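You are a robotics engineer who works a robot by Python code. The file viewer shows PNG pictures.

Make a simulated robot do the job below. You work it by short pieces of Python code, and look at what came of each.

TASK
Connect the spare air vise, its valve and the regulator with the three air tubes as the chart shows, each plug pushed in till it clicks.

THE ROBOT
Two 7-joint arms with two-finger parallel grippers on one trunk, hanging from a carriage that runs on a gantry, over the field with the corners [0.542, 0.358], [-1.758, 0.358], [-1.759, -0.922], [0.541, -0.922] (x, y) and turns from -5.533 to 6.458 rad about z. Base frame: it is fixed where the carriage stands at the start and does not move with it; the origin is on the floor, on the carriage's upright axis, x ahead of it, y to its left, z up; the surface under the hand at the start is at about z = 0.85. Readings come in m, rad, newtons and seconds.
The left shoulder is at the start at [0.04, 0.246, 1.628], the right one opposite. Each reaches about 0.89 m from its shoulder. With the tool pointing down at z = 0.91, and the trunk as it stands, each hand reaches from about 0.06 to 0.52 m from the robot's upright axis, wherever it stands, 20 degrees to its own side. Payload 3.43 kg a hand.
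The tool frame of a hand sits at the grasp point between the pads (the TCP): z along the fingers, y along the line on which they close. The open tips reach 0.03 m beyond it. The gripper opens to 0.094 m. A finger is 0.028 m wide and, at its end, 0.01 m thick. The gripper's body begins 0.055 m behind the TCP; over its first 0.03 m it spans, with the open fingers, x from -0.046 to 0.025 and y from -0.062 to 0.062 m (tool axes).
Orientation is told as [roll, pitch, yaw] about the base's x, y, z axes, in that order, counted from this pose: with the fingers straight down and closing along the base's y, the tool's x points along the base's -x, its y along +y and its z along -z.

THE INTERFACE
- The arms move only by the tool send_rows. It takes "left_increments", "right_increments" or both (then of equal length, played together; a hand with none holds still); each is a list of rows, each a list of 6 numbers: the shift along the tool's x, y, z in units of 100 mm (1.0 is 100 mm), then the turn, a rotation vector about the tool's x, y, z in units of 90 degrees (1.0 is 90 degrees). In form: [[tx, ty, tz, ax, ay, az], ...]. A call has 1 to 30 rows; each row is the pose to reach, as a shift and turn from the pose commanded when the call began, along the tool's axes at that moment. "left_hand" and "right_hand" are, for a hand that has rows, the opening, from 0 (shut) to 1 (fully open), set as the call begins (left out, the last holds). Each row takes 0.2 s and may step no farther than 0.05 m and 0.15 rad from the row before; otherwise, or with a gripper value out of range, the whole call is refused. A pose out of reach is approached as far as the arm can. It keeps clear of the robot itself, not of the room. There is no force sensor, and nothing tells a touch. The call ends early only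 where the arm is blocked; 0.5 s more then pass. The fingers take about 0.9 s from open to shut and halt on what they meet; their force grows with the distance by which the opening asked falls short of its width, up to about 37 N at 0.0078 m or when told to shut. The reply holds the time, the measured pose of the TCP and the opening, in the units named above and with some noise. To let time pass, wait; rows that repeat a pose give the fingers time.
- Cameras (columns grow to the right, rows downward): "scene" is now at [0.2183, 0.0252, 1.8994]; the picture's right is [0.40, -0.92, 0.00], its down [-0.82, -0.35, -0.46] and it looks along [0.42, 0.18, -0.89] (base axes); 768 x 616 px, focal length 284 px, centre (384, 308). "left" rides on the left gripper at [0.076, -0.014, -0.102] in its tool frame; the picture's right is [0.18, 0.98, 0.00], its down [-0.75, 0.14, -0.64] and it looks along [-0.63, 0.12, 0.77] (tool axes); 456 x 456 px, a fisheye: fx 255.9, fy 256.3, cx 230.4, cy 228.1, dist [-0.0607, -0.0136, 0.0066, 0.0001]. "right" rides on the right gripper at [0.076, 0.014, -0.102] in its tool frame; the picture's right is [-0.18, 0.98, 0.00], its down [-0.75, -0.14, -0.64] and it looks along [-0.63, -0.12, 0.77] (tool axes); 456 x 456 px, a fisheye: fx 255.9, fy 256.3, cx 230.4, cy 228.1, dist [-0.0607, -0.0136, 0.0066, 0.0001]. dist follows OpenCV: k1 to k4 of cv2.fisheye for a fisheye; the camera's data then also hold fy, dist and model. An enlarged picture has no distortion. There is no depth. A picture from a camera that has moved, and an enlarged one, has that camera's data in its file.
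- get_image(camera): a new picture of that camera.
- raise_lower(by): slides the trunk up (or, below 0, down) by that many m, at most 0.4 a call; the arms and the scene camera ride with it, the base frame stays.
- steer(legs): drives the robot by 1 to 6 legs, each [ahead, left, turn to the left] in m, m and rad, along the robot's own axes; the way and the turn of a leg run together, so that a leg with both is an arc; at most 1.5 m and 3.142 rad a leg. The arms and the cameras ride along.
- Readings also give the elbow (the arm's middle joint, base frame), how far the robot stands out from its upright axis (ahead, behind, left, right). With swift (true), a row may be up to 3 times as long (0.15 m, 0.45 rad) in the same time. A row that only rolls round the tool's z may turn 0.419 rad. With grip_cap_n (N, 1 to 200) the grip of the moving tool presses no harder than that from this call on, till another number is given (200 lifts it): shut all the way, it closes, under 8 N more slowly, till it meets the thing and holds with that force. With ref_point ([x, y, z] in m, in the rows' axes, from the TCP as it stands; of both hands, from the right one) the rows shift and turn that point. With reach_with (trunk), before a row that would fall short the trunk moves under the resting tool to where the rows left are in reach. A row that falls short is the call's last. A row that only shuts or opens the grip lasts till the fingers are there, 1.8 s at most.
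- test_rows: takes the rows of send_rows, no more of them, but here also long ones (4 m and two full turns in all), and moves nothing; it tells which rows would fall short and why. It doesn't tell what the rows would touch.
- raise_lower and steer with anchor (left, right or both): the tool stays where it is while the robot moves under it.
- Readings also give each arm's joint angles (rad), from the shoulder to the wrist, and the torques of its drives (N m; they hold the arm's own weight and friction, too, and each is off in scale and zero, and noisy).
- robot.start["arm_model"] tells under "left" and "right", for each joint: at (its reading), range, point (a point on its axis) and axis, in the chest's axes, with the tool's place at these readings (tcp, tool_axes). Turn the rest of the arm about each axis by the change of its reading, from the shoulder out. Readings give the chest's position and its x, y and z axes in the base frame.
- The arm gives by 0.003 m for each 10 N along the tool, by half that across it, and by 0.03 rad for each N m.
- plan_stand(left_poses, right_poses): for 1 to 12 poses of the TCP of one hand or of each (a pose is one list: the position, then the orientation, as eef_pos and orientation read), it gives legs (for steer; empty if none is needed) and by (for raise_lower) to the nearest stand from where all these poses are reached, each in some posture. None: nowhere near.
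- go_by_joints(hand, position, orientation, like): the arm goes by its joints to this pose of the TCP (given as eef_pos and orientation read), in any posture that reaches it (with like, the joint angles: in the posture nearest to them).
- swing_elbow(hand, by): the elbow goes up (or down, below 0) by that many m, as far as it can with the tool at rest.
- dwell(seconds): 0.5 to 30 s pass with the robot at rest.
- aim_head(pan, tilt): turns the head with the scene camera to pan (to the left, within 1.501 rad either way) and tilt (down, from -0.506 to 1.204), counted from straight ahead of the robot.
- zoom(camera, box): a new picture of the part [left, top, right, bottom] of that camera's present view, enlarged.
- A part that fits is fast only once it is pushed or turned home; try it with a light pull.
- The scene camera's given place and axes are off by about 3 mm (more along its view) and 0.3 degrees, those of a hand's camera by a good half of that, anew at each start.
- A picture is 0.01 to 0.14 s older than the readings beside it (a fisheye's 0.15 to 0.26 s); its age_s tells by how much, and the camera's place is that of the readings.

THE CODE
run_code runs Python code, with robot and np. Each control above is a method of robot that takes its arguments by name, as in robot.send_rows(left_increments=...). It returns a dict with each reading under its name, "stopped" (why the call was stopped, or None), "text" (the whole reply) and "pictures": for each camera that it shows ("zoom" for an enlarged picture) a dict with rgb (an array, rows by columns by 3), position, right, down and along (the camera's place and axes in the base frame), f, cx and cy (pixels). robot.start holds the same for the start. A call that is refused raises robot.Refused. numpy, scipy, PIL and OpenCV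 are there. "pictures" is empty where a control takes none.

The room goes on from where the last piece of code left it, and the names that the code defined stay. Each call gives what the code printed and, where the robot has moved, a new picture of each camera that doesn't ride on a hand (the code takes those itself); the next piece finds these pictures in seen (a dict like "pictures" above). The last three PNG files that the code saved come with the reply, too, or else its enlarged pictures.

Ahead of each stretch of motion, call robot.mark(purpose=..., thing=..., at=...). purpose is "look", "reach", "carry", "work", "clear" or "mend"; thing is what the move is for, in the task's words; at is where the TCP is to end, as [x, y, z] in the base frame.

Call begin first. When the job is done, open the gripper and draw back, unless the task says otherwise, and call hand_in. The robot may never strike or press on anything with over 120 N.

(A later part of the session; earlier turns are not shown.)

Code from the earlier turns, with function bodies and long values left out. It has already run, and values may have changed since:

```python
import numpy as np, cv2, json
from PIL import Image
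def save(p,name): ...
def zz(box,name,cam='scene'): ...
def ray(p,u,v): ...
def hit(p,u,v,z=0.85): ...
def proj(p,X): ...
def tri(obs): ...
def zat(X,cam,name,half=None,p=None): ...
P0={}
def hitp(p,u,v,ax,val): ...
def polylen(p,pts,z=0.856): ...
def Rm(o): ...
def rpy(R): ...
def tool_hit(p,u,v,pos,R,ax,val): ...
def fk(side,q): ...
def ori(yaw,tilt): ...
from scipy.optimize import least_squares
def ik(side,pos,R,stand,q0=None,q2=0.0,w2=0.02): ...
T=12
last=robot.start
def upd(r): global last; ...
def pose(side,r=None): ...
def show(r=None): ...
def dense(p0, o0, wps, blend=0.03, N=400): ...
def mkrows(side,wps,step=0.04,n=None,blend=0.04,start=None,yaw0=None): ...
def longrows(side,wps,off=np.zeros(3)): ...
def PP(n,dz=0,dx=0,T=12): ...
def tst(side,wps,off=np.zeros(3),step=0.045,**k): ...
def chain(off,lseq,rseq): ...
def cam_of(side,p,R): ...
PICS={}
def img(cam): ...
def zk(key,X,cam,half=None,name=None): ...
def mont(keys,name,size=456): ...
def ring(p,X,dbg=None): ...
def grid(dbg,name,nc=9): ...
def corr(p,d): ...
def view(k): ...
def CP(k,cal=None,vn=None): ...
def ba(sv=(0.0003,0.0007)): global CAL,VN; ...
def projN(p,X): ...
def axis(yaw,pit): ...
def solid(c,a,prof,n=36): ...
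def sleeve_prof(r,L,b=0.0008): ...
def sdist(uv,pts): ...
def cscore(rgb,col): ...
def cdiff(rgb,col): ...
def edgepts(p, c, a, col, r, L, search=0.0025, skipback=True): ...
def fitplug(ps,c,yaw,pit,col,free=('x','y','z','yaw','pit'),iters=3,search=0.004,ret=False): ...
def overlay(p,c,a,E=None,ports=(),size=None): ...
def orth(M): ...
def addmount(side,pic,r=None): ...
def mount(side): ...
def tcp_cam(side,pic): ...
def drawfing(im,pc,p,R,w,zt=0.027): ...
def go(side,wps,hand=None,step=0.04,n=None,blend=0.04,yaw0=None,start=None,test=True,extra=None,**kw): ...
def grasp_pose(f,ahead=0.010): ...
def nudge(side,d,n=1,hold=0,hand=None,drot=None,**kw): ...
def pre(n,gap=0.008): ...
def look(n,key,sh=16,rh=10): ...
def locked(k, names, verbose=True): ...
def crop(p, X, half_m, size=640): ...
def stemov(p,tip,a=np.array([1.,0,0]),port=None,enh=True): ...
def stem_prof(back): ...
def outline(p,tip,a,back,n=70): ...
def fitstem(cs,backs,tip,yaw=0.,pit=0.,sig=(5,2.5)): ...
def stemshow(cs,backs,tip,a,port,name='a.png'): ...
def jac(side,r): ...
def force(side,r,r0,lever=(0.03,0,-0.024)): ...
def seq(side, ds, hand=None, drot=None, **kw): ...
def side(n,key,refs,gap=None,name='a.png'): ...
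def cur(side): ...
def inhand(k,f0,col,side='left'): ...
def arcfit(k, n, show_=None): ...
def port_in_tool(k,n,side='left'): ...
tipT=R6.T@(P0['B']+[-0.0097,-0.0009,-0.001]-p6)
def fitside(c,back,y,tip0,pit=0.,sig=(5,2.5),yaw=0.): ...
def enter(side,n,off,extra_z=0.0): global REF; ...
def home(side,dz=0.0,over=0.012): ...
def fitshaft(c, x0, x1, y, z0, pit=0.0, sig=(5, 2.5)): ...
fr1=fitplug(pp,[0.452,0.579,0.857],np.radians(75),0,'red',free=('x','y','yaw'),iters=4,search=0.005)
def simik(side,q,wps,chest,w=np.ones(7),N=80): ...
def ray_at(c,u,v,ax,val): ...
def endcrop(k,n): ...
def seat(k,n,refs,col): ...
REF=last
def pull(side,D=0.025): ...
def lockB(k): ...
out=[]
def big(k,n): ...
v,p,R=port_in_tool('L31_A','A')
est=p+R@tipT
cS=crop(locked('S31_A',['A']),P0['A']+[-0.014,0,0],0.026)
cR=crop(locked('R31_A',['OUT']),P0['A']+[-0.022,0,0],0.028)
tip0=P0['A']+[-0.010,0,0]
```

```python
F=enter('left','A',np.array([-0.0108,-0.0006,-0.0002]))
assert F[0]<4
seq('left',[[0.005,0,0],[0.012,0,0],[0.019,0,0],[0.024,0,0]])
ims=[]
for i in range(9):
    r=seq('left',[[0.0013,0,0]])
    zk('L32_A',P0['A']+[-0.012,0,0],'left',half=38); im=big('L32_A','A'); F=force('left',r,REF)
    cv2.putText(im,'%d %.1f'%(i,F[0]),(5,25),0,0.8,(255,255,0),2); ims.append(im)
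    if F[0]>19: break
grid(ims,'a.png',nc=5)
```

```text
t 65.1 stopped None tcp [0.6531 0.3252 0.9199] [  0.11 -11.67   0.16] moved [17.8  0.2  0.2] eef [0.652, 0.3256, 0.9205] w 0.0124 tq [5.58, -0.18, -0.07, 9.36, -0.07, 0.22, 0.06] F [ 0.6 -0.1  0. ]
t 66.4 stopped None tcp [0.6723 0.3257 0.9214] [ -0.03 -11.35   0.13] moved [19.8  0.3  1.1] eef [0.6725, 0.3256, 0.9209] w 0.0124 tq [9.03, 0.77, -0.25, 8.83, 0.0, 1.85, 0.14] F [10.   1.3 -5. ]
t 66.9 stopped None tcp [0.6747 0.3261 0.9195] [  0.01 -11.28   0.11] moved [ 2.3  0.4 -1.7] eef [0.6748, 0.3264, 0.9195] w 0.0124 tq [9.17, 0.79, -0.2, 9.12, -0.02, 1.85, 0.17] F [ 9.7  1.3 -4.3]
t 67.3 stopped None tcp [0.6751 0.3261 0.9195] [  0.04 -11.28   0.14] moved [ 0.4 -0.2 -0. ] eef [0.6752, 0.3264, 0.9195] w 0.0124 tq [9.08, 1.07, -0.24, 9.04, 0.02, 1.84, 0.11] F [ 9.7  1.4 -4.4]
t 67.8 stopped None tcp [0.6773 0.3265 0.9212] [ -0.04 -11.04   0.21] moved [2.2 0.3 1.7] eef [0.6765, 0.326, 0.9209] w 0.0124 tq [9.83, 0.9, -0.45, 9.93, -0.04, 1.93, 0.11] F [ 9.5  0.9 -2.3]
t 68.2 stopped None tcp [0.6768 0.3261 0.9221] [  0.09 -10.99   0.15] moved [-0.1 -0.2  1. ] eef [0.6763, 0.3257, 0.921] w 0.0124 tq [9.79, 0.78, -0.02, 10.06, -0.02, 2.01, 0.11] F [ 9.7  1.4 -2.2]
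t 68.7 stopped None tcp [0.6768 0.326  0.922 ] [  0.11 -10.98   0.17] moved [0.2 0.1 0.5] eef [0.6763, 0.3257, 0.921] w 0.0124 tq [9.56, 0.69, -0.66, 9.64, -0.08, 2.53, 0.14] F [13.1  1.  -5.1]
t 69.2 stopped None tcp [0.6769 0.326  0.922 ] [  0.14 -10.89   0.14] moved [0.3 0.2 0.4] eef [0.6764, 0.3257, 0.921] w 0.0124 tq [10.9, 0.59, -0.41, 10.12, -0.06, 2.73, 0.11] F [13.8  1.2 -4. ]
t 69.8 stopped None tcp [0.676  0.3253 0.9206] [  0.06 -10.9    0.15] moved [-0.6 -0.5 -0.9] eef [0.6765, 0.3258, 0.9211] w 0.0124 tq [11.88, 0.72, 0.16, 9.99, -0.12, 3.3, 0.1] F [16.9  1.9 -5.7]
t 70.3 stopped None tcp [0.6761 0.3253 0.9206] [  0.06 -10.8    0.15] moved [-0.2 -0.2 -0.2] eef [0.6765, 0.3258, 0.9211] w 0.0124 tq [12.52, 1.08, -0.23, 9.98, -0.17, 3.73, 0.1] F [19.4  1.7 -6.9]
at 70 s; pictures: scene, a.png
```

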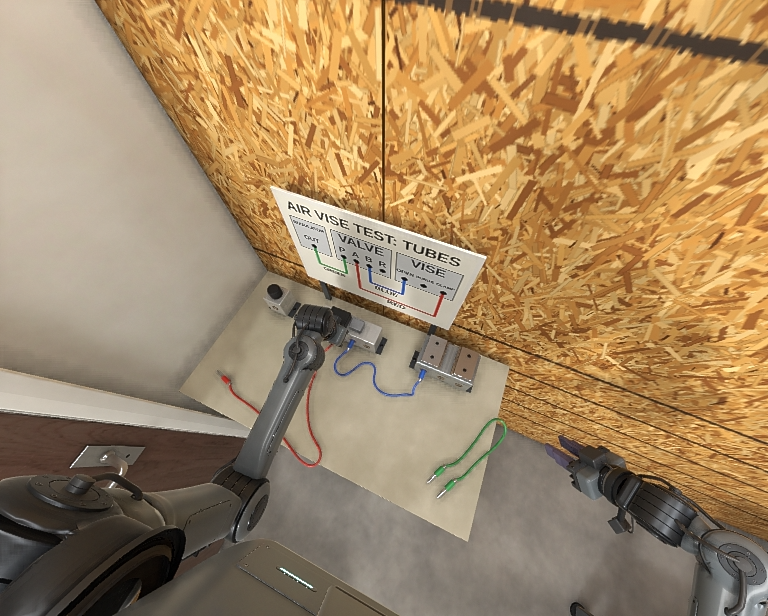

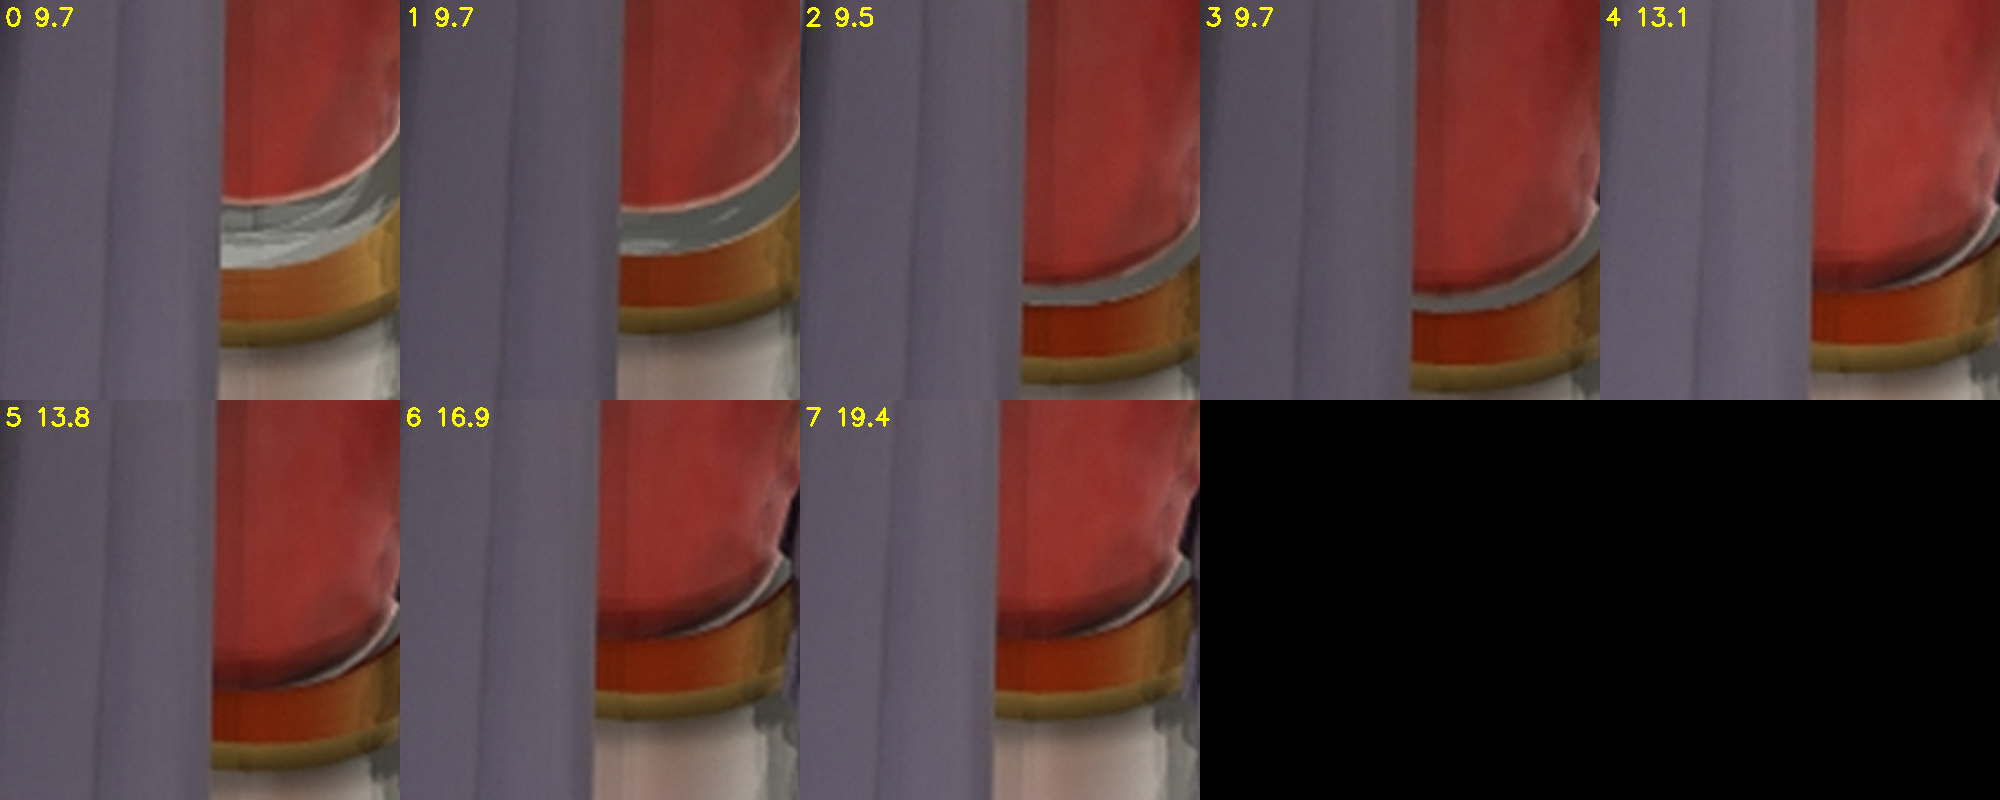

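```python
robot.mark(purpose='work',thing='light pull on the red plug in port A',at=[0.676,0.3254,0.9205])
def gapimg(n,F,i,cam='left'):
    k='%s33_%s'%(cam[0].upper(),n); zk(k,P0[n]+[-0.012,0,0],cam,half=38); im=big(k,n); cv2.putText(im,'%d %.1f'%(i,F),(5,25),0,0.8,(255,255,0),2); return im
r=seq('left',[[-0.005,0,0],[-0.010,0,0],[-0.0135,0,0],[-0.0145,0,0]]); ims=[gapimg('A',force('left',r,REF)[0],0)]
for i in range(1,6):
    r=seq('left',[[-0.0009,0,0]]); F=force('left',r,REF); ims.append(gapimg('A',F[0],i))
    if F[0]<-11: break
grid(ims,'a.png',nc=3)
```

```text
t 71.2 stopped None tcp [0.6757 0.3257 0.9199] [  0.13 -11.81   0.26] moved [-0.5  0.1 -0.9] eef [0.676, 0.3256, 0.9205] w 0.0124 tq [5.29, -0.31, -0.12, 10.64, -0.02, -0.83, 0.05] F [-6.4 -0.8  6.5]
t 71.6 stopped None tcp [0.6755 0.3255 0.9202] [  0.25 -11.79   0.28] moved [-0.4 -0.1 -0. ] eef [0.6752, 0.326, 0.9198] w 0.0124 tq [5.04, 0.09, -0.13, 11.26, 0.05, -1.35, 0.08] F [-9.9 -0.7  9.7]
t 72.0 stopped None tcp [0.6752 0.3255 0.9202] [  0.28 -11.88   0.31] moved [-0.1 -0.2  0.2] eef [0.675, 0.3259, 0.9197] w 0.0124 tq [4.72, -0.26, -0.16, 10.35, 0.03, -1.15, 0.06] F [-7.9 -0.8  6.7]
t 72.3 stopped None tcp [0.6752 0.3256 0.9202] [  0.25 -11.9    0.26] moved [ 0.1 -0.1  0.2] eef [0.675, 0.326, 0.9197] w 0.0124 tq [4.69, 0.18, 0.36, 10.46, 0.06, -1.13, 0.09] F [-8.1 -0.1  6.9]
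t 72.7 stopped None tcp [0.6737 0.3254 0.9202] [  0.1  -12.09   0.24] moved [-1.5 -0.4  0.3] eef [0.6751, 0.325, 0.9196] w 0.0124 tq [4.15, 0.82, 0.32, 10.5, 0.22, -1.32, 0.13] F [-9.4  0.6  7.5]
t 73.3 stopped None tcp [0.6738 0.3249 0.9197] [  0.01 -12.08   0.17] moved [-0.6 -0.3 -0.2] eef [0.6735, 0.325, 0.9195] w 0.0124 tq [4.25, 0.45, 0.58, 10.37, 0.21, -1.34, 0.07] F [-9.4  0.5  7.3]
at 73 s; pictures: scene, a.png
```

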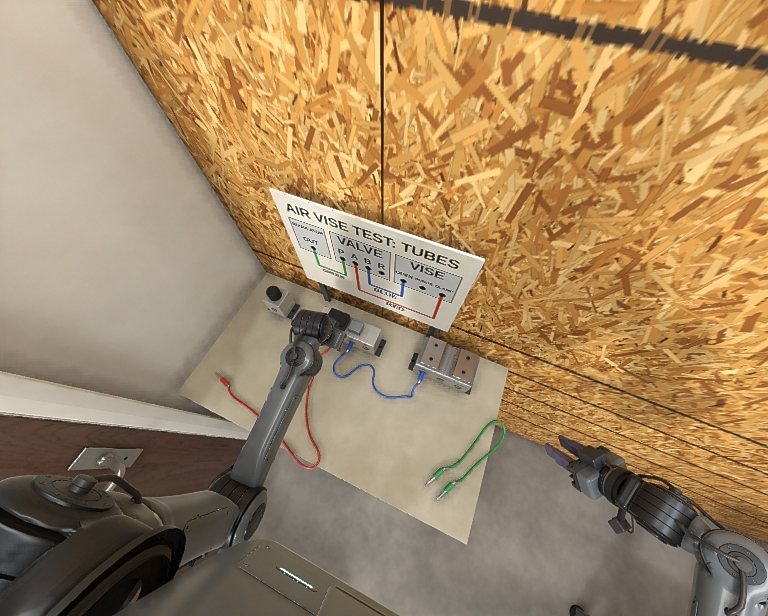

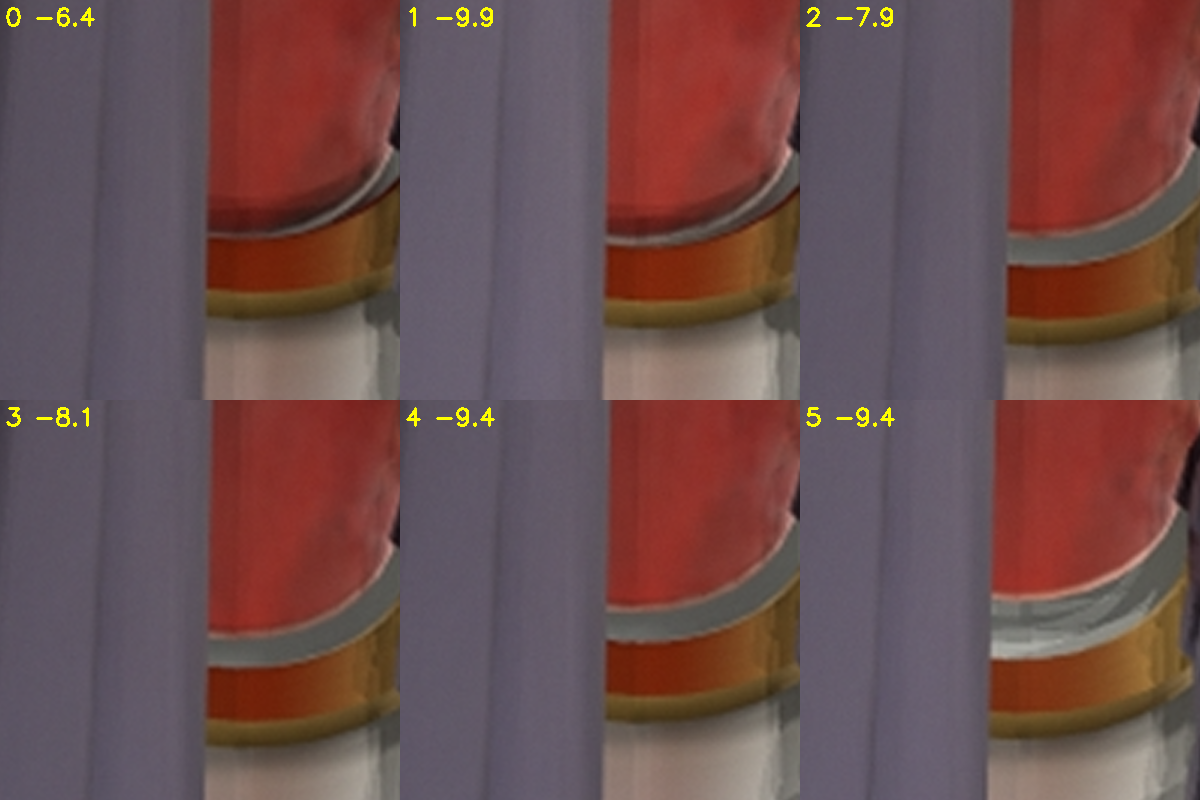

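```python
def align(k,refk='R6_B'):
    # aim correction from the valve's static near corner, letter R and ring R
    X=P0['R']+[0.002,-0.012,0.015]
    a=crop(CP(refk),X,0.018,size=360); base=locked(refk,['B','R','P'],False); a=crop(base,X,0.018,size=360)
    p=CP(k); b=crop(p,X,0.018,size=360)
    def g(im):
        v=cv2.cvtColor(im,cv2.COLOR_RGB2GRAY).astype(np.float32); return cv2.GaussianBlur(v,(0,0),1.5)-cv2.GaussianBlur(v,(0,0),12)
    A_,B_=g(a['rgb']),g(b['rgb']); res=cv2.matchTemplate(B_,A_[60:300,60:300],cv2.TM_CCOEFF_NORMED); _,mx,_,(u,v)=cv2.minMaxLoc(res)
    du=u-60+0.5*(res[v,u-1]-res[v,u+1])/(res[v,u-1]-2*res[v,u]+res[v,u+1]); dv=v-60+0.5*(res[v-1,u]-res[v+1,u])/(res[v-1,u]-2*res[v,u]+res[v+1,u])
    sc=b['f']/p['f']; tgt=proj(p,X)+np.array([du,dv])/sc
    s=least_squares(lambda w:np.r_[proj(corr(p,np.r_[0,0,0,w]),X)-tgt,w[2]/0.002],np.zeros(3),x_scale=1e-3)
    return corr(p,np.r_[0,0,0,s.x]),mx
out=[]
for k,n in(('R10_B','B'),('R11_B','B'),('R12_B','B'),('R13_B','B'),('R23_A','B'),('R31_A','B'),('R25_A','A'),('R29_A','A')):
    p,mx=align(k); c=crop(p,P0[n]+[-0.033,0,0],0.008,size=480); im=stemov(c,None).copy()
    uv=projN(c,solid(P0[n]+[-0.0335,0,0],np.array([1.,0,0]),[(0,0.0042)])); cv2.polylines(im,[(uv*16).round().astype(np.int32)],True,(0,255,0),1,cv2.LINE_AA,4)
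    cv2.putText(im,'%s %s %.2f'%(k,n,mx),(5,25),0,0.8,(255,255,0),2); out.append(im)
grid(out,'a.png',nc=4)
```

```text
at 73 s; pictures: a.png
```

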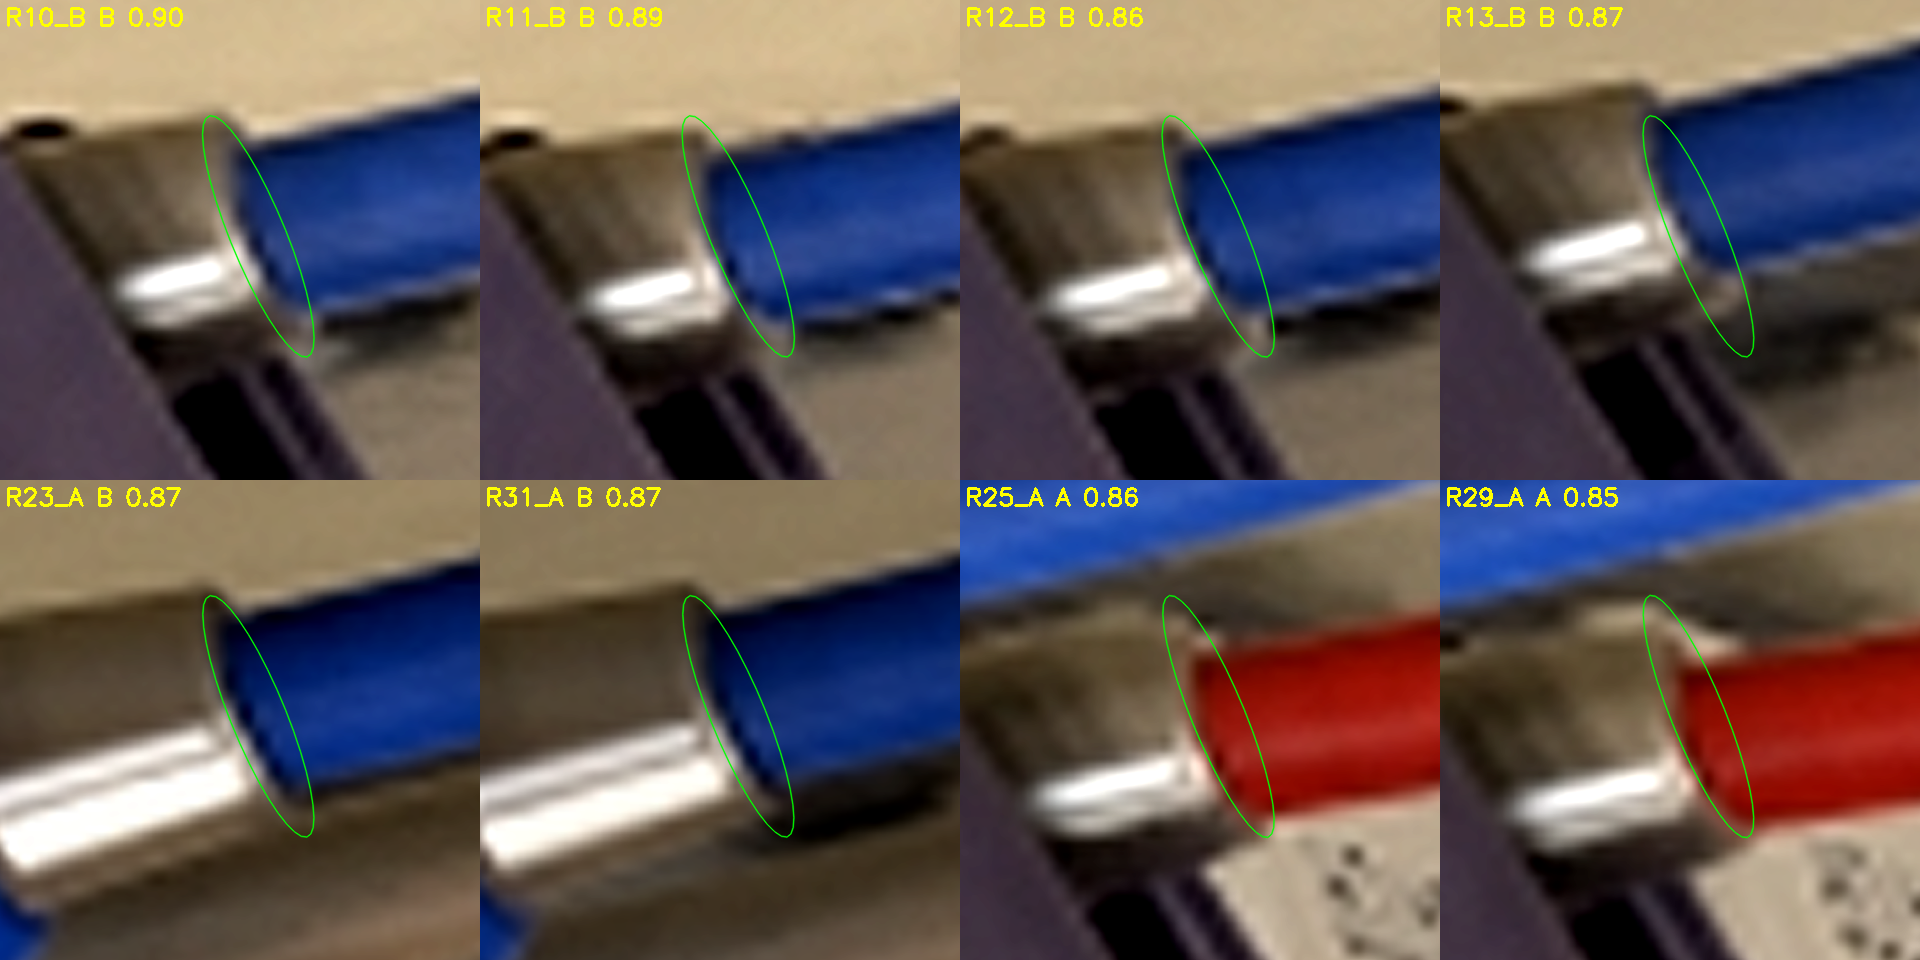

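```python
robot.mark(purpose='mend',thing='red tube plug: grip farther back and press it home in port A',at=[0.672,0.3254,0.9205])
seq('left',[[0,0,0],[0,0,0]],hand=0.23)
REF=last
zk('L34_A',P0['A']+[-0.012,0,0],'left',half=45)
seq('left',[[0,0,0],[0,0,0],[0,0,0]],hand=0.0)
zk('L35_A',P0['A']+[-0.012,0,0],'left',half=45)
r=seq('left',[[0.005,0,0],[0.011,0,0],[0.016,0,0],[0.020,0,0],[0.023,0,0],[0.024,0,0],[0.024,0,0]])
zk('L36_A',P0['A']+[-0.012,0,0],'left',half=45); zk('R36_A',P0['A']+[-0.012,0,0],'right',half=14)
p,mx=align('R36_A'); c=crop(p,P0['A']+[-0.033,0,0],0.008,size=480); im=stemov(c,None).copy()
uv=projN(c,solid(P0['A']+[-0.0335,0,0],np.array([1.,0,0]),[(0,0.0042)])); cv2.polylines(im,[(uv*16).round().astype(np.int32)],True,(0,255,0),1,cv2.LINE_AA,4)
mont(['L34_A','L35_A','L36_A',im],'a.png',size=480); mont([big('L36_A','A'),'R36_A'],'b.png',size=600)
```

```text
t 74.2 stopped None tcp [0.668  0.3261 0.9206] [ -0.   -12.01   0.16] moved [-5.7  1.1  1. ] eef [0.6672, 0.326, 0.9212] w 0.0214 tq [6.35, 0.72, -0.21, 9.03, 0.01, 0.09, 0.09] F [0.1 0.2 0.1]
t 75.4 stopped None tcp [0.6681 0.326  0.9205] [ -0.01 -12.     0.14] moved [ 0.6 -0.  -0.4] eef [0.6674, 0.3259, 0.9212] w 0.0125 tq [6.01, 0.69, -0.21, 9.23, -0.02, 0.11, 0.07] F [-0.1 -0.1  0.3]
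t 76.9 stopped None tcp [0.6755 0.3251 0.9214] [-0.08 -9.53  0.  ] moved [ 7.8 -0.9  0.6] eef [0.6761, 0.3253, 0.9212] w 0.0126 tq [15.77, 0.75, -0.63, 10.93, -0.34, 6.35, 0.1] F [ 32.9   1.7 -12.1]
at 77 s; pictures: scene, a.png, b.png
```

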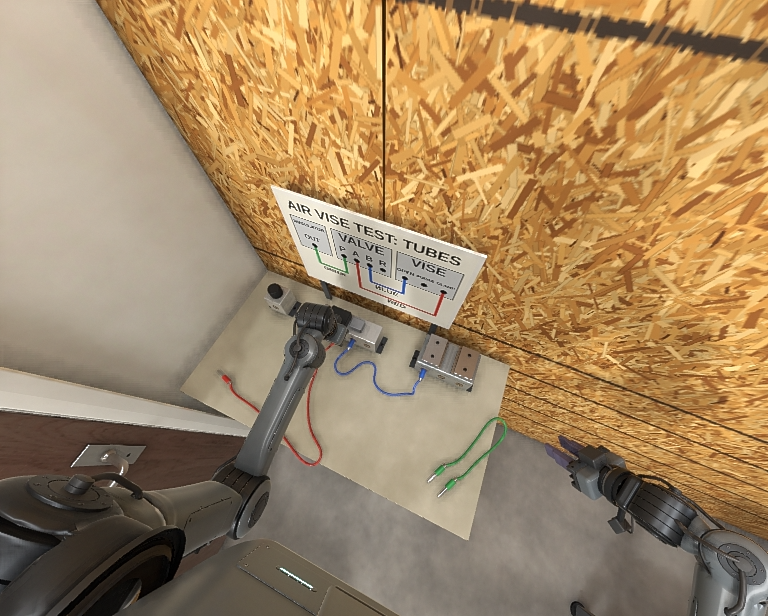

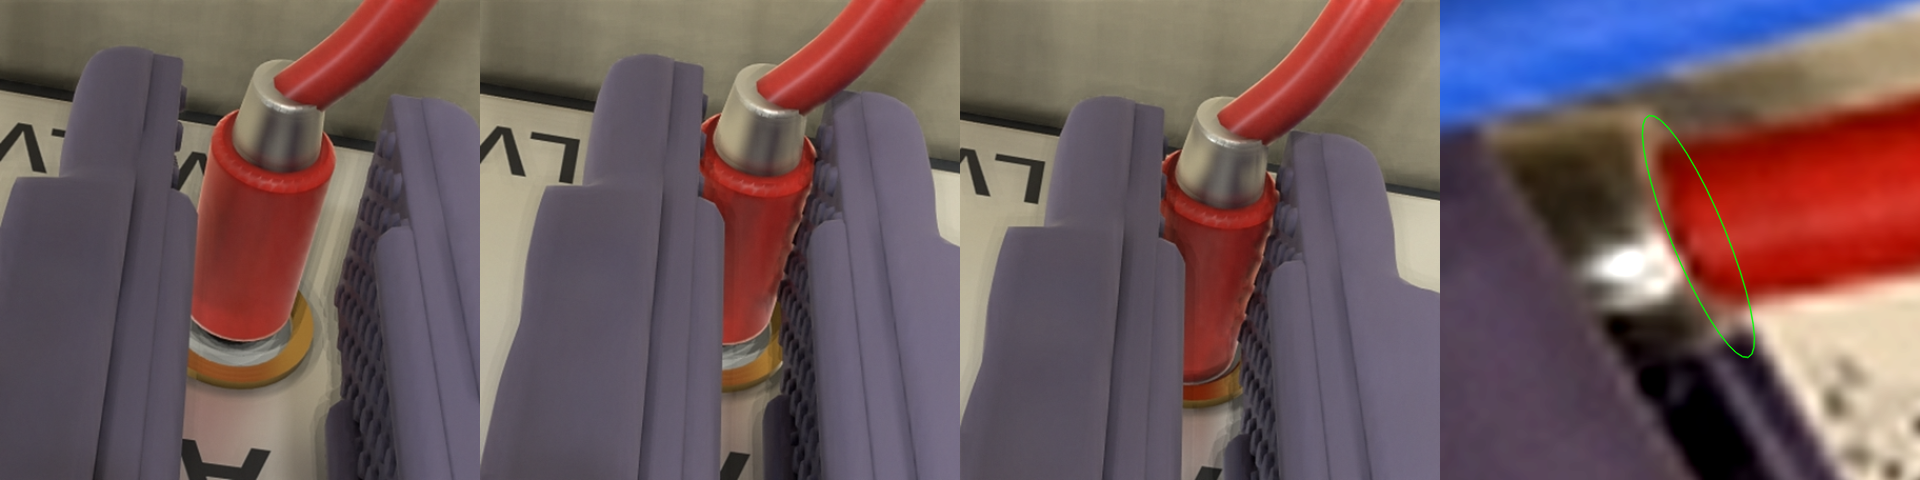

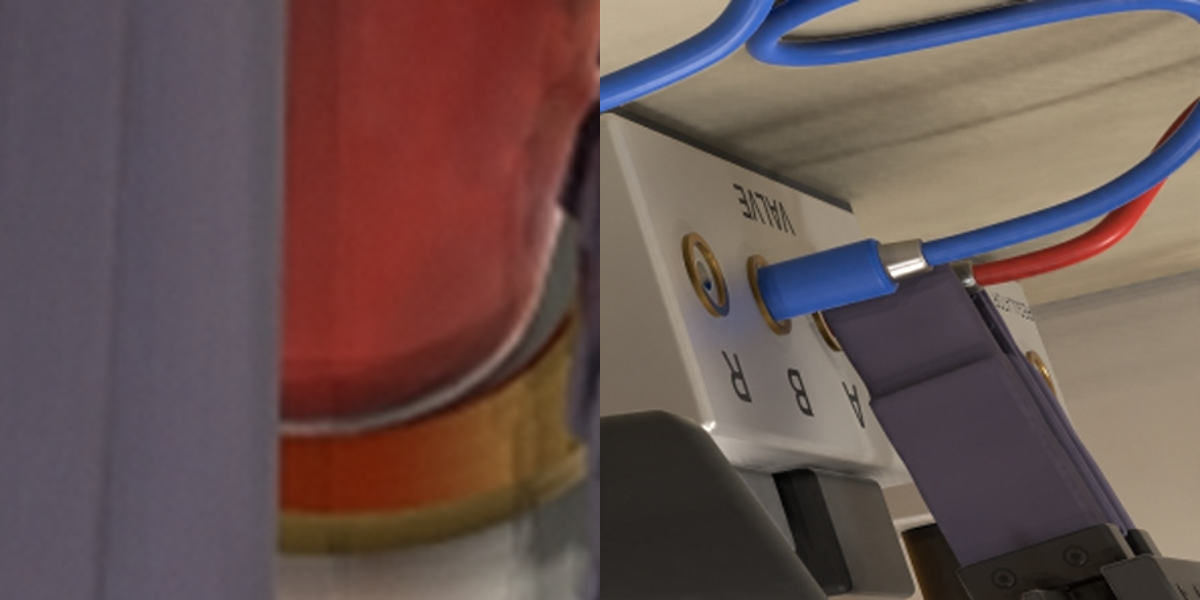

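```python
robot.mark(purpose='work',thing='light pull on the red plug in port A',at=[0.674,0.3254,0.9205])
r=seq('left',[[-0.007,0,0],[-0.014,0,0],[-0.019,0,0],[-0.0215,0,0]]); ims=[gapimg('A',force('left',r,REF)[0],0)]
for i in range(1,5):
    r=seq('left',[[-0.0011,0,0]]); F=force('left',r,REF); ims.append(gapimg('A',F[0],i))
    if F[0]<-11.8: break
grid(ims,'a.png',nc=3)
```

```text
t 77.9 stopped None tcp [0.6744 0.3265 0.9204] [  0.25 -11.72  -0.09] moved [-1.4  1.3 -0.9] eef [0.6746, 0.3251, 0.9198] w 0.0125 tq [5.25, -0.88, -1.03, 10.68, 0.03, -0.82, 0.14] F [-6.3 -1.6  6.4]
t 78.4 stopped None tcp [0.6747 0.3255 0.9198] [  0.2  -12.16   0.24] moved [ 0.3 -0.3 -0.3] eef [0.6744, 0.3251, 0.9198] w 0.0125 tq [3.89, -0.3, -0.81, 9.64, 0.07, -1.33, 0.12] F [-8.4 -1.4  5.1]
t 78.7 stopped None tcp [0.6747 0.3255 0.9198] [  0.15 -12.21   0.25] moved [ 0.1  0.2 -0. ] eef [0.6744, 0.3251, 0.9198] w 0.0125 tq [3.45, 0.02, 0.09, 9.63, 0.07, -1.41, 0.07] F [-9.  -0.7  5.2]
t 79.1 stopped None tcp [0.6733 0.3261 0.9201] [  0.2  -12.25   0.1 ] moved [-1.2  0.8  0.4] eef [0.6743, 0.3251, 0.9198] w 0.0125 tq [3.05, -0.01, -0.5, 9.59, 0.13, -1.72, 0.15] F [-10.6  -1.    6. ]
t 79.4 stopped None tcp [0.6733 0.3261 0.9202] [  0.08 -12.26   0.13] moved [-0.6  0.5  0.3] eef [0.6742, 0.3251, 0.9199] w 0.0125 tq [2.45, -0.14, 0.09, 9.37, 0.15, -2.08, 0.09] F [-12.5  -0.8   6.4]
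at 79 s; pictures: scene, a.png
```

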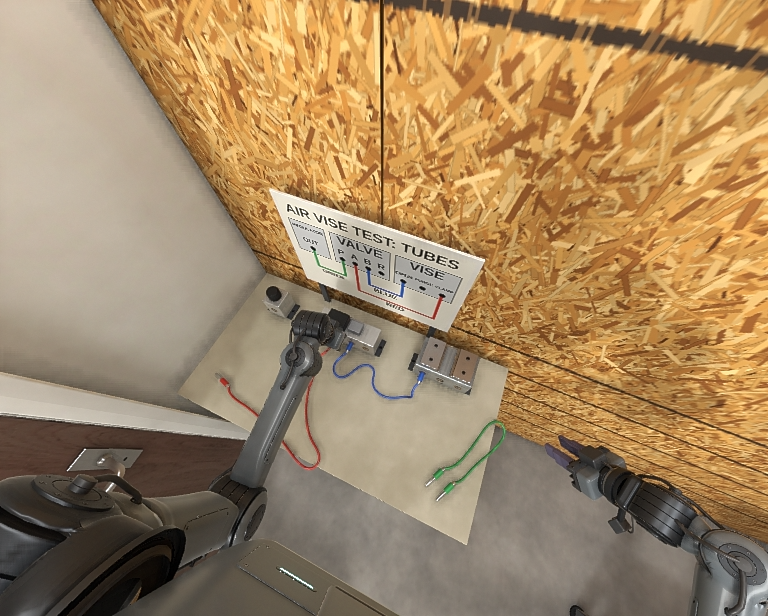

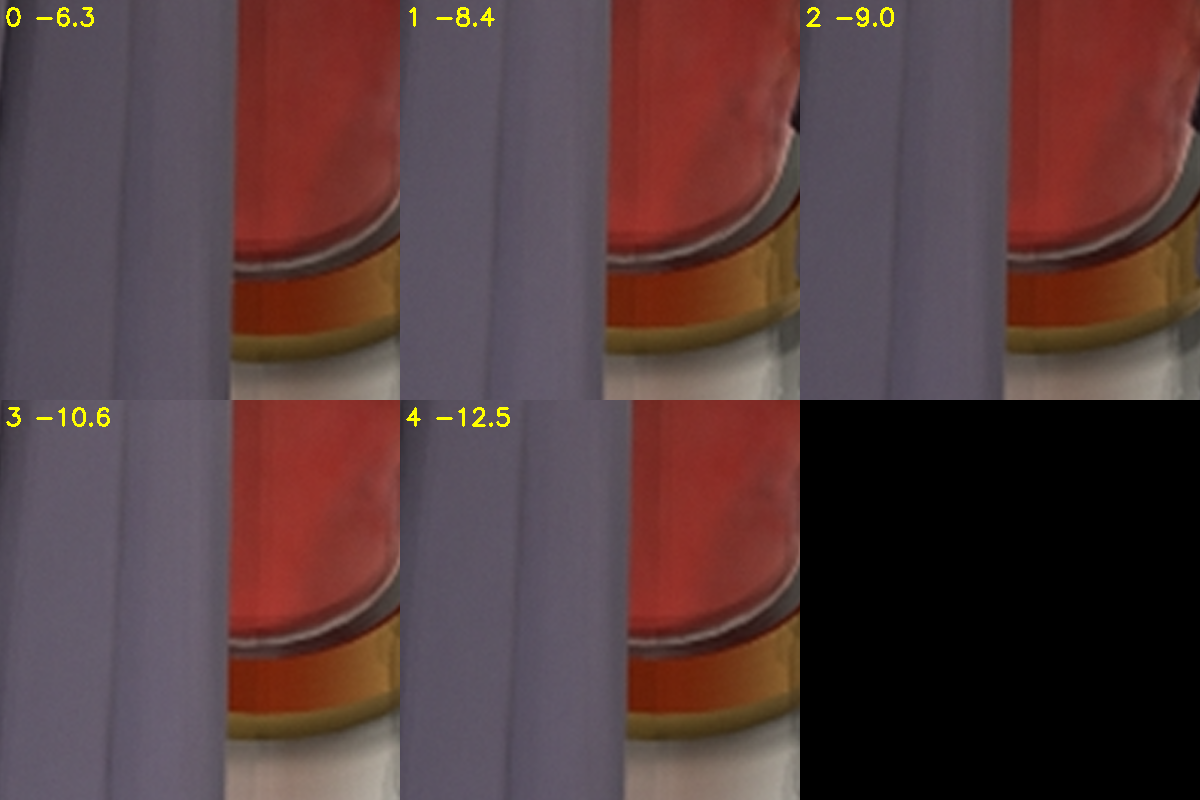

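```python
robot.mark(purpose='clear',thing='red tube plug in valve port A',at=(cur('left')[0]+[-0.002,0,0]).tolist())
seq('left',[[0.004,0,0],[0.005,0,0],[0.005,0,0]],hand=0.32)
assert last['left_width']>0.022
zk('S37_red',fr1['c'],'scene',half=32)
fr1=fitplug([CP('S37_red')],fr1['c'],fr1['yaw'],0,'red',free=('x','y','yaw'),iters=4,search=0.005)
gp=grasp_pose(fr1,0.0115); gp[0][2]=0.8797; p,R=cur('left')
robot.mark(purpose='reach',thing='red tube, second plug',at=gp[0].tolist())
go('left',[(p+[-0.015,0,0.05],ori(0,T)),(gp[0]+[0.008,-0.012,0.06],ori(72,T)),(gp[0]+[0,0,0.02],gp[1]),gp],step=0.04,blend=0.04)
zk('L38_red',fr1['c']+0.008*fr1['a'],'left',half=50); zk('R38_red',fr1['c'],'right',half=14); zk('S38_A',P0['A'],'scene',half=24)
f=inhand('L38_red',fr1,'red')
mont([overlay(CP('L38_red'),f['c'],f['a'],f['E'][0]),'R38_red',seat('S38_A','A',['P'],'red')],'a.png')
```

```text
t 80.3 stopped None tcp [0.671  0.3256 0.9211] [ -0.13 -11.88   0.21] moved [-2.7  0.   1.1] eef [0.6712, 0.3243, 0.9199] w 0.0305 tq [6.04, -0.05, -0.14, 9.18, -0.01, 0.09, 0.1] F [-0.1 -0.2  0.2]
c [0.4479 0.5759 0.857 ] yaw 75.25 pit 0.00 r 6.95 L 25.90 med 0.57 [77]
t 84.0 rows 15 stopped None tcp [0.4454 0.5664 0.8824] [ -0.   -12.11  75.27] err mm [0.43 1.66 2.71] w 0.0305 elb [0.225, 0.2352, 1.0968] q [-0.227, -0.236, 0.843, 1.897, 0.375, -1.368, 0.073]
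c [0.4503 0.5827 0.8545] yaw 75.16 pit 0.00 r 6.95 L 25.90 med 0.24 [79]
sleeve from TCP (ahead,left,up) mm [ 17.02  -0.6  -27.86] dyaw -0.11
S38_A aim [ 0.29 -0.4  -0.  ] res [-0.  0. -0.]
c [0.6831 0.3252 0.8957] yaw 0.00 pit 0.00 r 6.95 L 25.90 med 0.94 [84]
A sleeve centre from ring mm [-12.45  -0.18   0.  ]
at 84 s; pictures: scene, a.png
```

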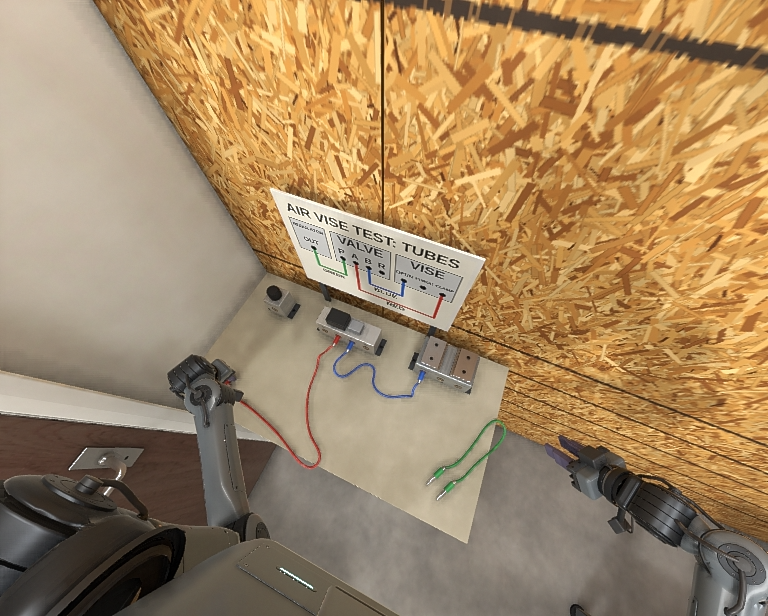

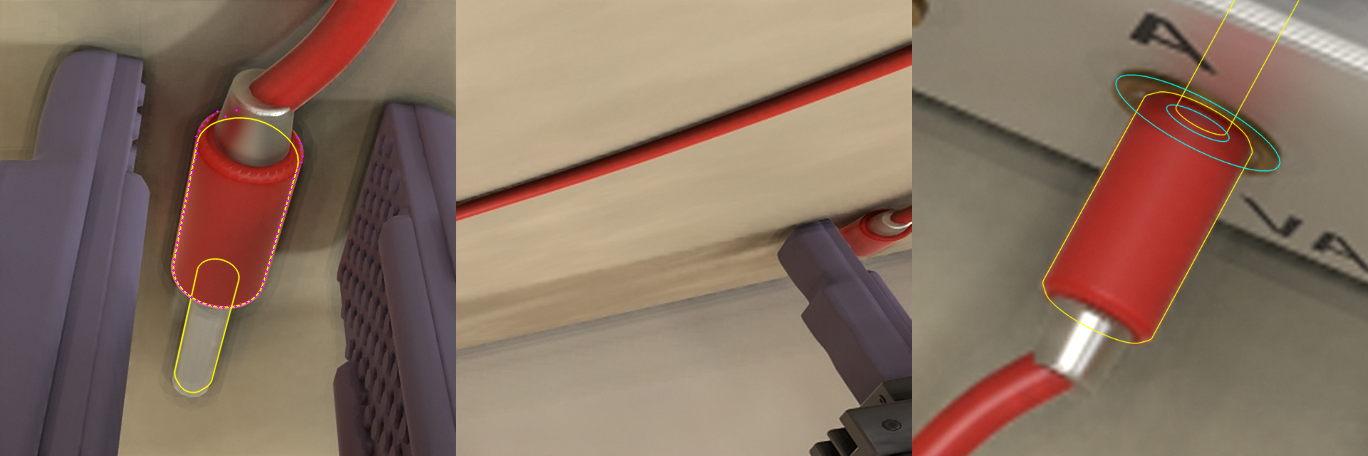

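```python
nudge('left',[0,0,0.0024],n=1,hold=3,hand=0.0)
assert 0.011<last['left_width']<0.0145
TIP=0.054; DZ=0.0252
tgt=pre('CLAMP',0.009); robot.mark(purpose='carry',thing='red tube plug to vise port CLAMP',at=tgt.tolist())
p,R=cur('left')
go('left',[(p+[0.005,-0.015,0.07],ori(72,T)),(np.array([0.50,0.25,0.975]),ori(25,T)),(np.array([0.565,-0.045,0.93]),ori(0,T)),(tgt-[0.035,0,0],ori(0,T)),(tgt,ori(0,T))],step=0.036,blend=0.05)
ks=look('CLAMP','39',sh=24,rh=30); mont(ks,'a.png',size=600)
```

```text
t 84.9 stopped None tcp [0.4449 0.5665 0.8824] [  0.04 -12.09  75.29] moved [-0.55  0.53  0.27] eef [0.445, 0.5657, 0.8819] w 0.0127 tq [1.93, 3.47, -0.18, 8.95, 0.08, 0.21, 0.1]
t 90.0 rows 23 stopped None tcp [ 0.6302 -0.0492  0.9216] [  0.17 -11.81  -0.05] err mm [-2.45  0.76  0.44] w 0.0127 elb [0.3881, 0.2465, 1.1062] q [0.26, -0.065, -0.944, 1.459, -0.127, -1.546, 1.073]
at 90 s; pictures: scene, a.png
```

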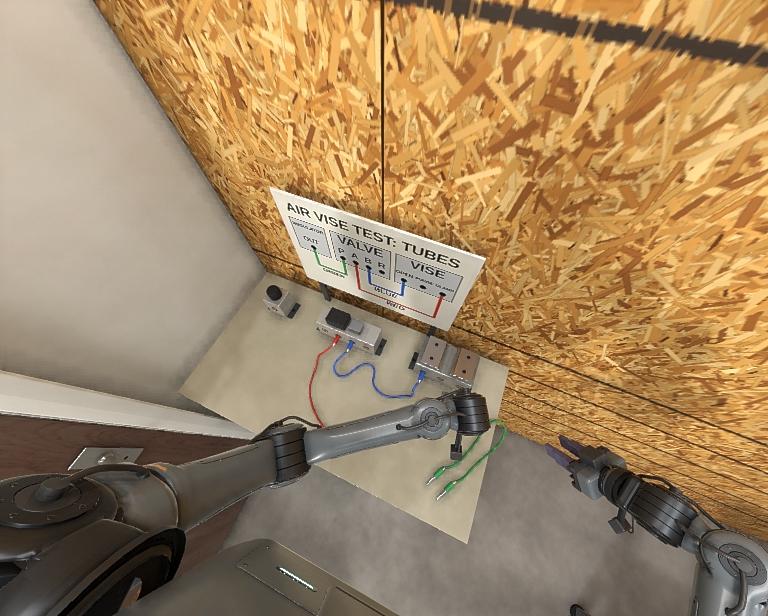

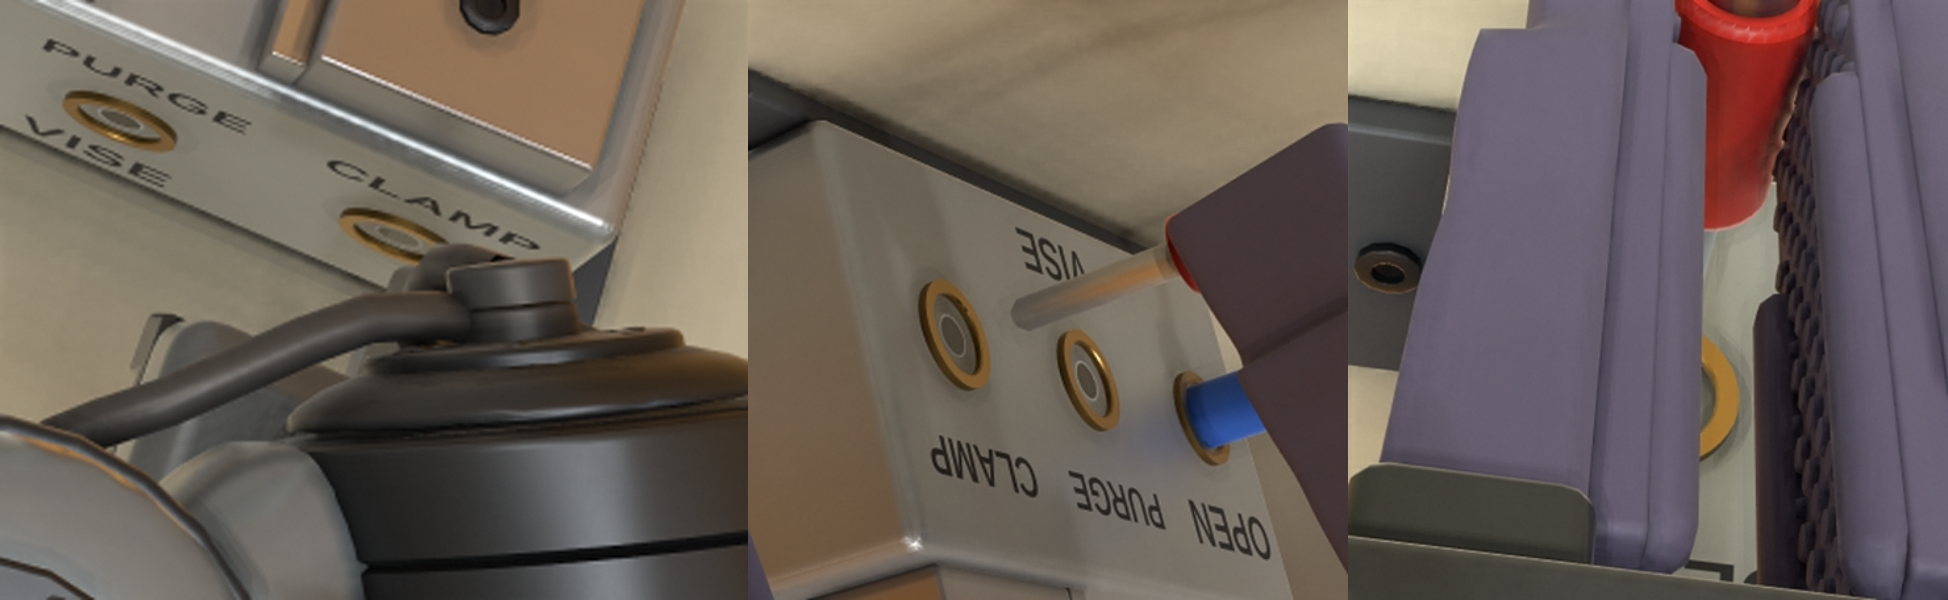

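```python
v,p,R=port_in_tool('L39_CLAMP','CLAMP'); est=p+R@tipT; print('own cam est',(est-P0['CLAMP'])*1e3)
cR=crop(locked('R39_CLAMP',['CLAMP','PURGE']),P0['CLAMP']+[-0.022,0,0],0.028)
tip,a,pit=fitside(cR,0.024,est[1],P0['CLAMP']+[-0.0105,0,0.0008],pit=4,sig=(7,3)); print((tip-P0['CLAMP'])*1e3,pit)
stemshow([cR],[0.024],tip,a,P0['CLAMP'])
PICS['L39']=img('left'); save(PICS['L39'],'b.png')
```

```text
L39_CLAMP arc shift [ 1.61 -1.02] med 0.23 84
own cam est [-14.2486  -1.468    3.3757]
R39_CLAMP aim [-1.61  0.8  -0.06] res [-0.09  0.11  0.09 -0.11 -0.03]
[-11.6505  -1.468    1.4371] -0.4289067869398903
at 90 s; pictures: a.png, b.png
```

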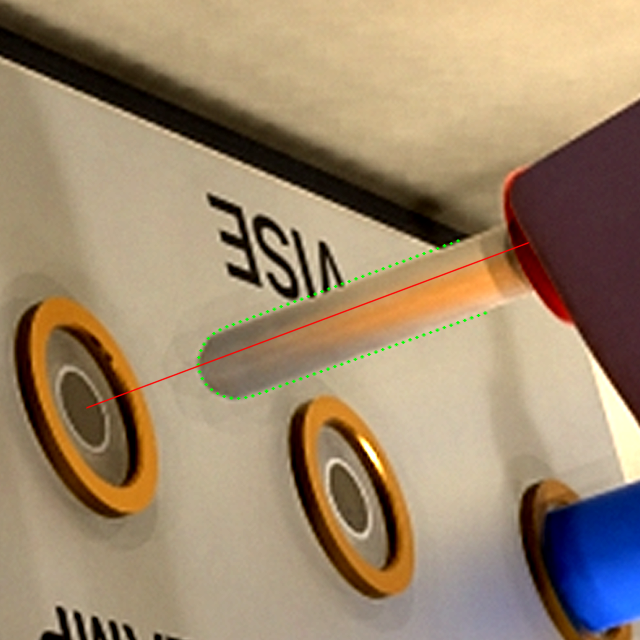

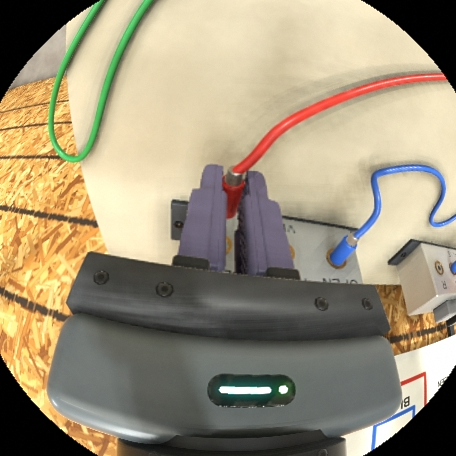

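```python
F=enter('left','CLAMP',np.array([-0.0116,-0.0011,0.0009]))
im0=side('CLAMP','40',['PURGE'])
if F[0]<4:
    F=home('left',0.0,over=0.0115)
im=side('CLAMP','41',['PURGE']); zk('L41_CLAMP',P0['CLAMP']+[-0.012,0,0],'left',half=38); mont([im0,im,big('L41_CLAMP','CLAMP')],'a.png',size=640)
```

```text
t 91.3 stopped None tcp [ 0.6518 -0.0492  0.9201] [  0.23 -11.88  -0.  ] moved [20.8  0.6 -1.4] eef [0.6523, -0.0497, 0.9206] w 0.0127 tq [8.19, -9.82, 1.45, 8.85, 0.15, 0.06, 0.07] F [-0.2 -0.5 -0.8]
R40_CLAMP aim [-1.    2.27 -0.  ] res [ 0.  0. -0.]
t 93.0 stopped None tcp [ 0.6745 -0.0496  0.9194] [  0.68 -10.76  -0.25] moved [22.4 -0.2 -0.9] eef [0.6746, -0.05, 0.9203] w 0.0127 tq [14.65, -7.53, 5.07, 8.87, 1.14, 2.84, -0.01] F [19.2 -5.  -8.7]
Traceback (most recent call last):
  File "code70", line 5, in <module>
    im=side('CLAMP','41',['PURGE']); zk('L41_CLAMP',P0['CLAMP']+[-0.012,0,0],'left',half=38); mont([im0,im,big('L41_CLAMP','CLAMP')],'a.png',size=640)
  File "code32", line 4, in side
    c=crop(locked(k,refs),P0[n]+[-0.014,0,0],0.028); im=stemov(c,None).copy()
           ~~~~~~^^^^^^^^
  File "code29", line 6, in locked
    s=least_squares(res,np.zeros(3),x_scale=1e-3)
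  File "code29", line 5, in res
    q=corr(p,np.r_[0,0,0,v]); return np.r_[np.concatenate([proj(q,P0[n])-c for n,c in obs]),v[2]/0.002]
                                           ~~~~~~~~~~~~~~^^^^^^^^^^^^^^^^^^^^^^^^^^^^^^^^^^
ValueError: need at least one array to concatenate
at 93 s; pictures: scene, 584_zoom.png, 589_zoom.png
```

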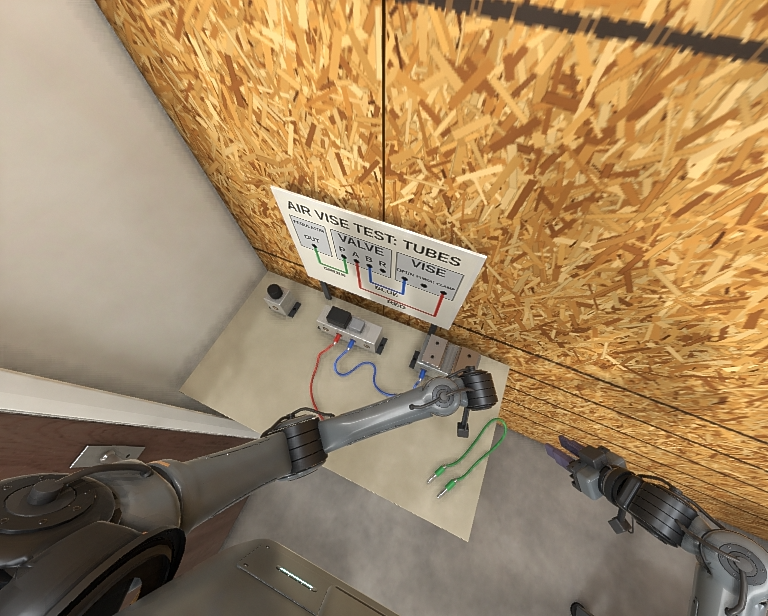

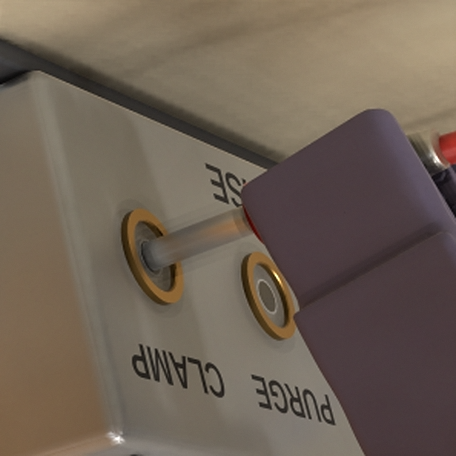

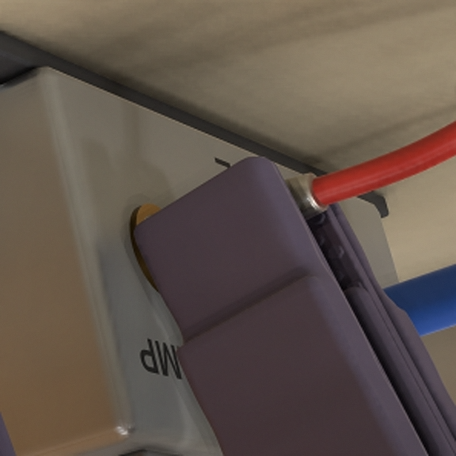

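```python
ims=[gapimg('CLAMP',force('left',last,REF)[0],0)]
F=pull('left',0.0215); ims.append(gapimg('CLAMP',F[0],1))
grid(ims,'a.png',nc=2)
```

```text
t 94.4 stopped None tcp [ 0.6704 -0.0497  0.9205] [  0.03 -12.18   0.1 ] moved [-4.2  0.2  0.7] eef [0.6701, -0.0505, 0.9193] w 0.0127 tq [5.7, -11.22, -0.81, 9.58, -0.33, -1.22, 0.11] F [-10.1   1.5   4.7]
at 94 s; pictures: scene, a.png
```

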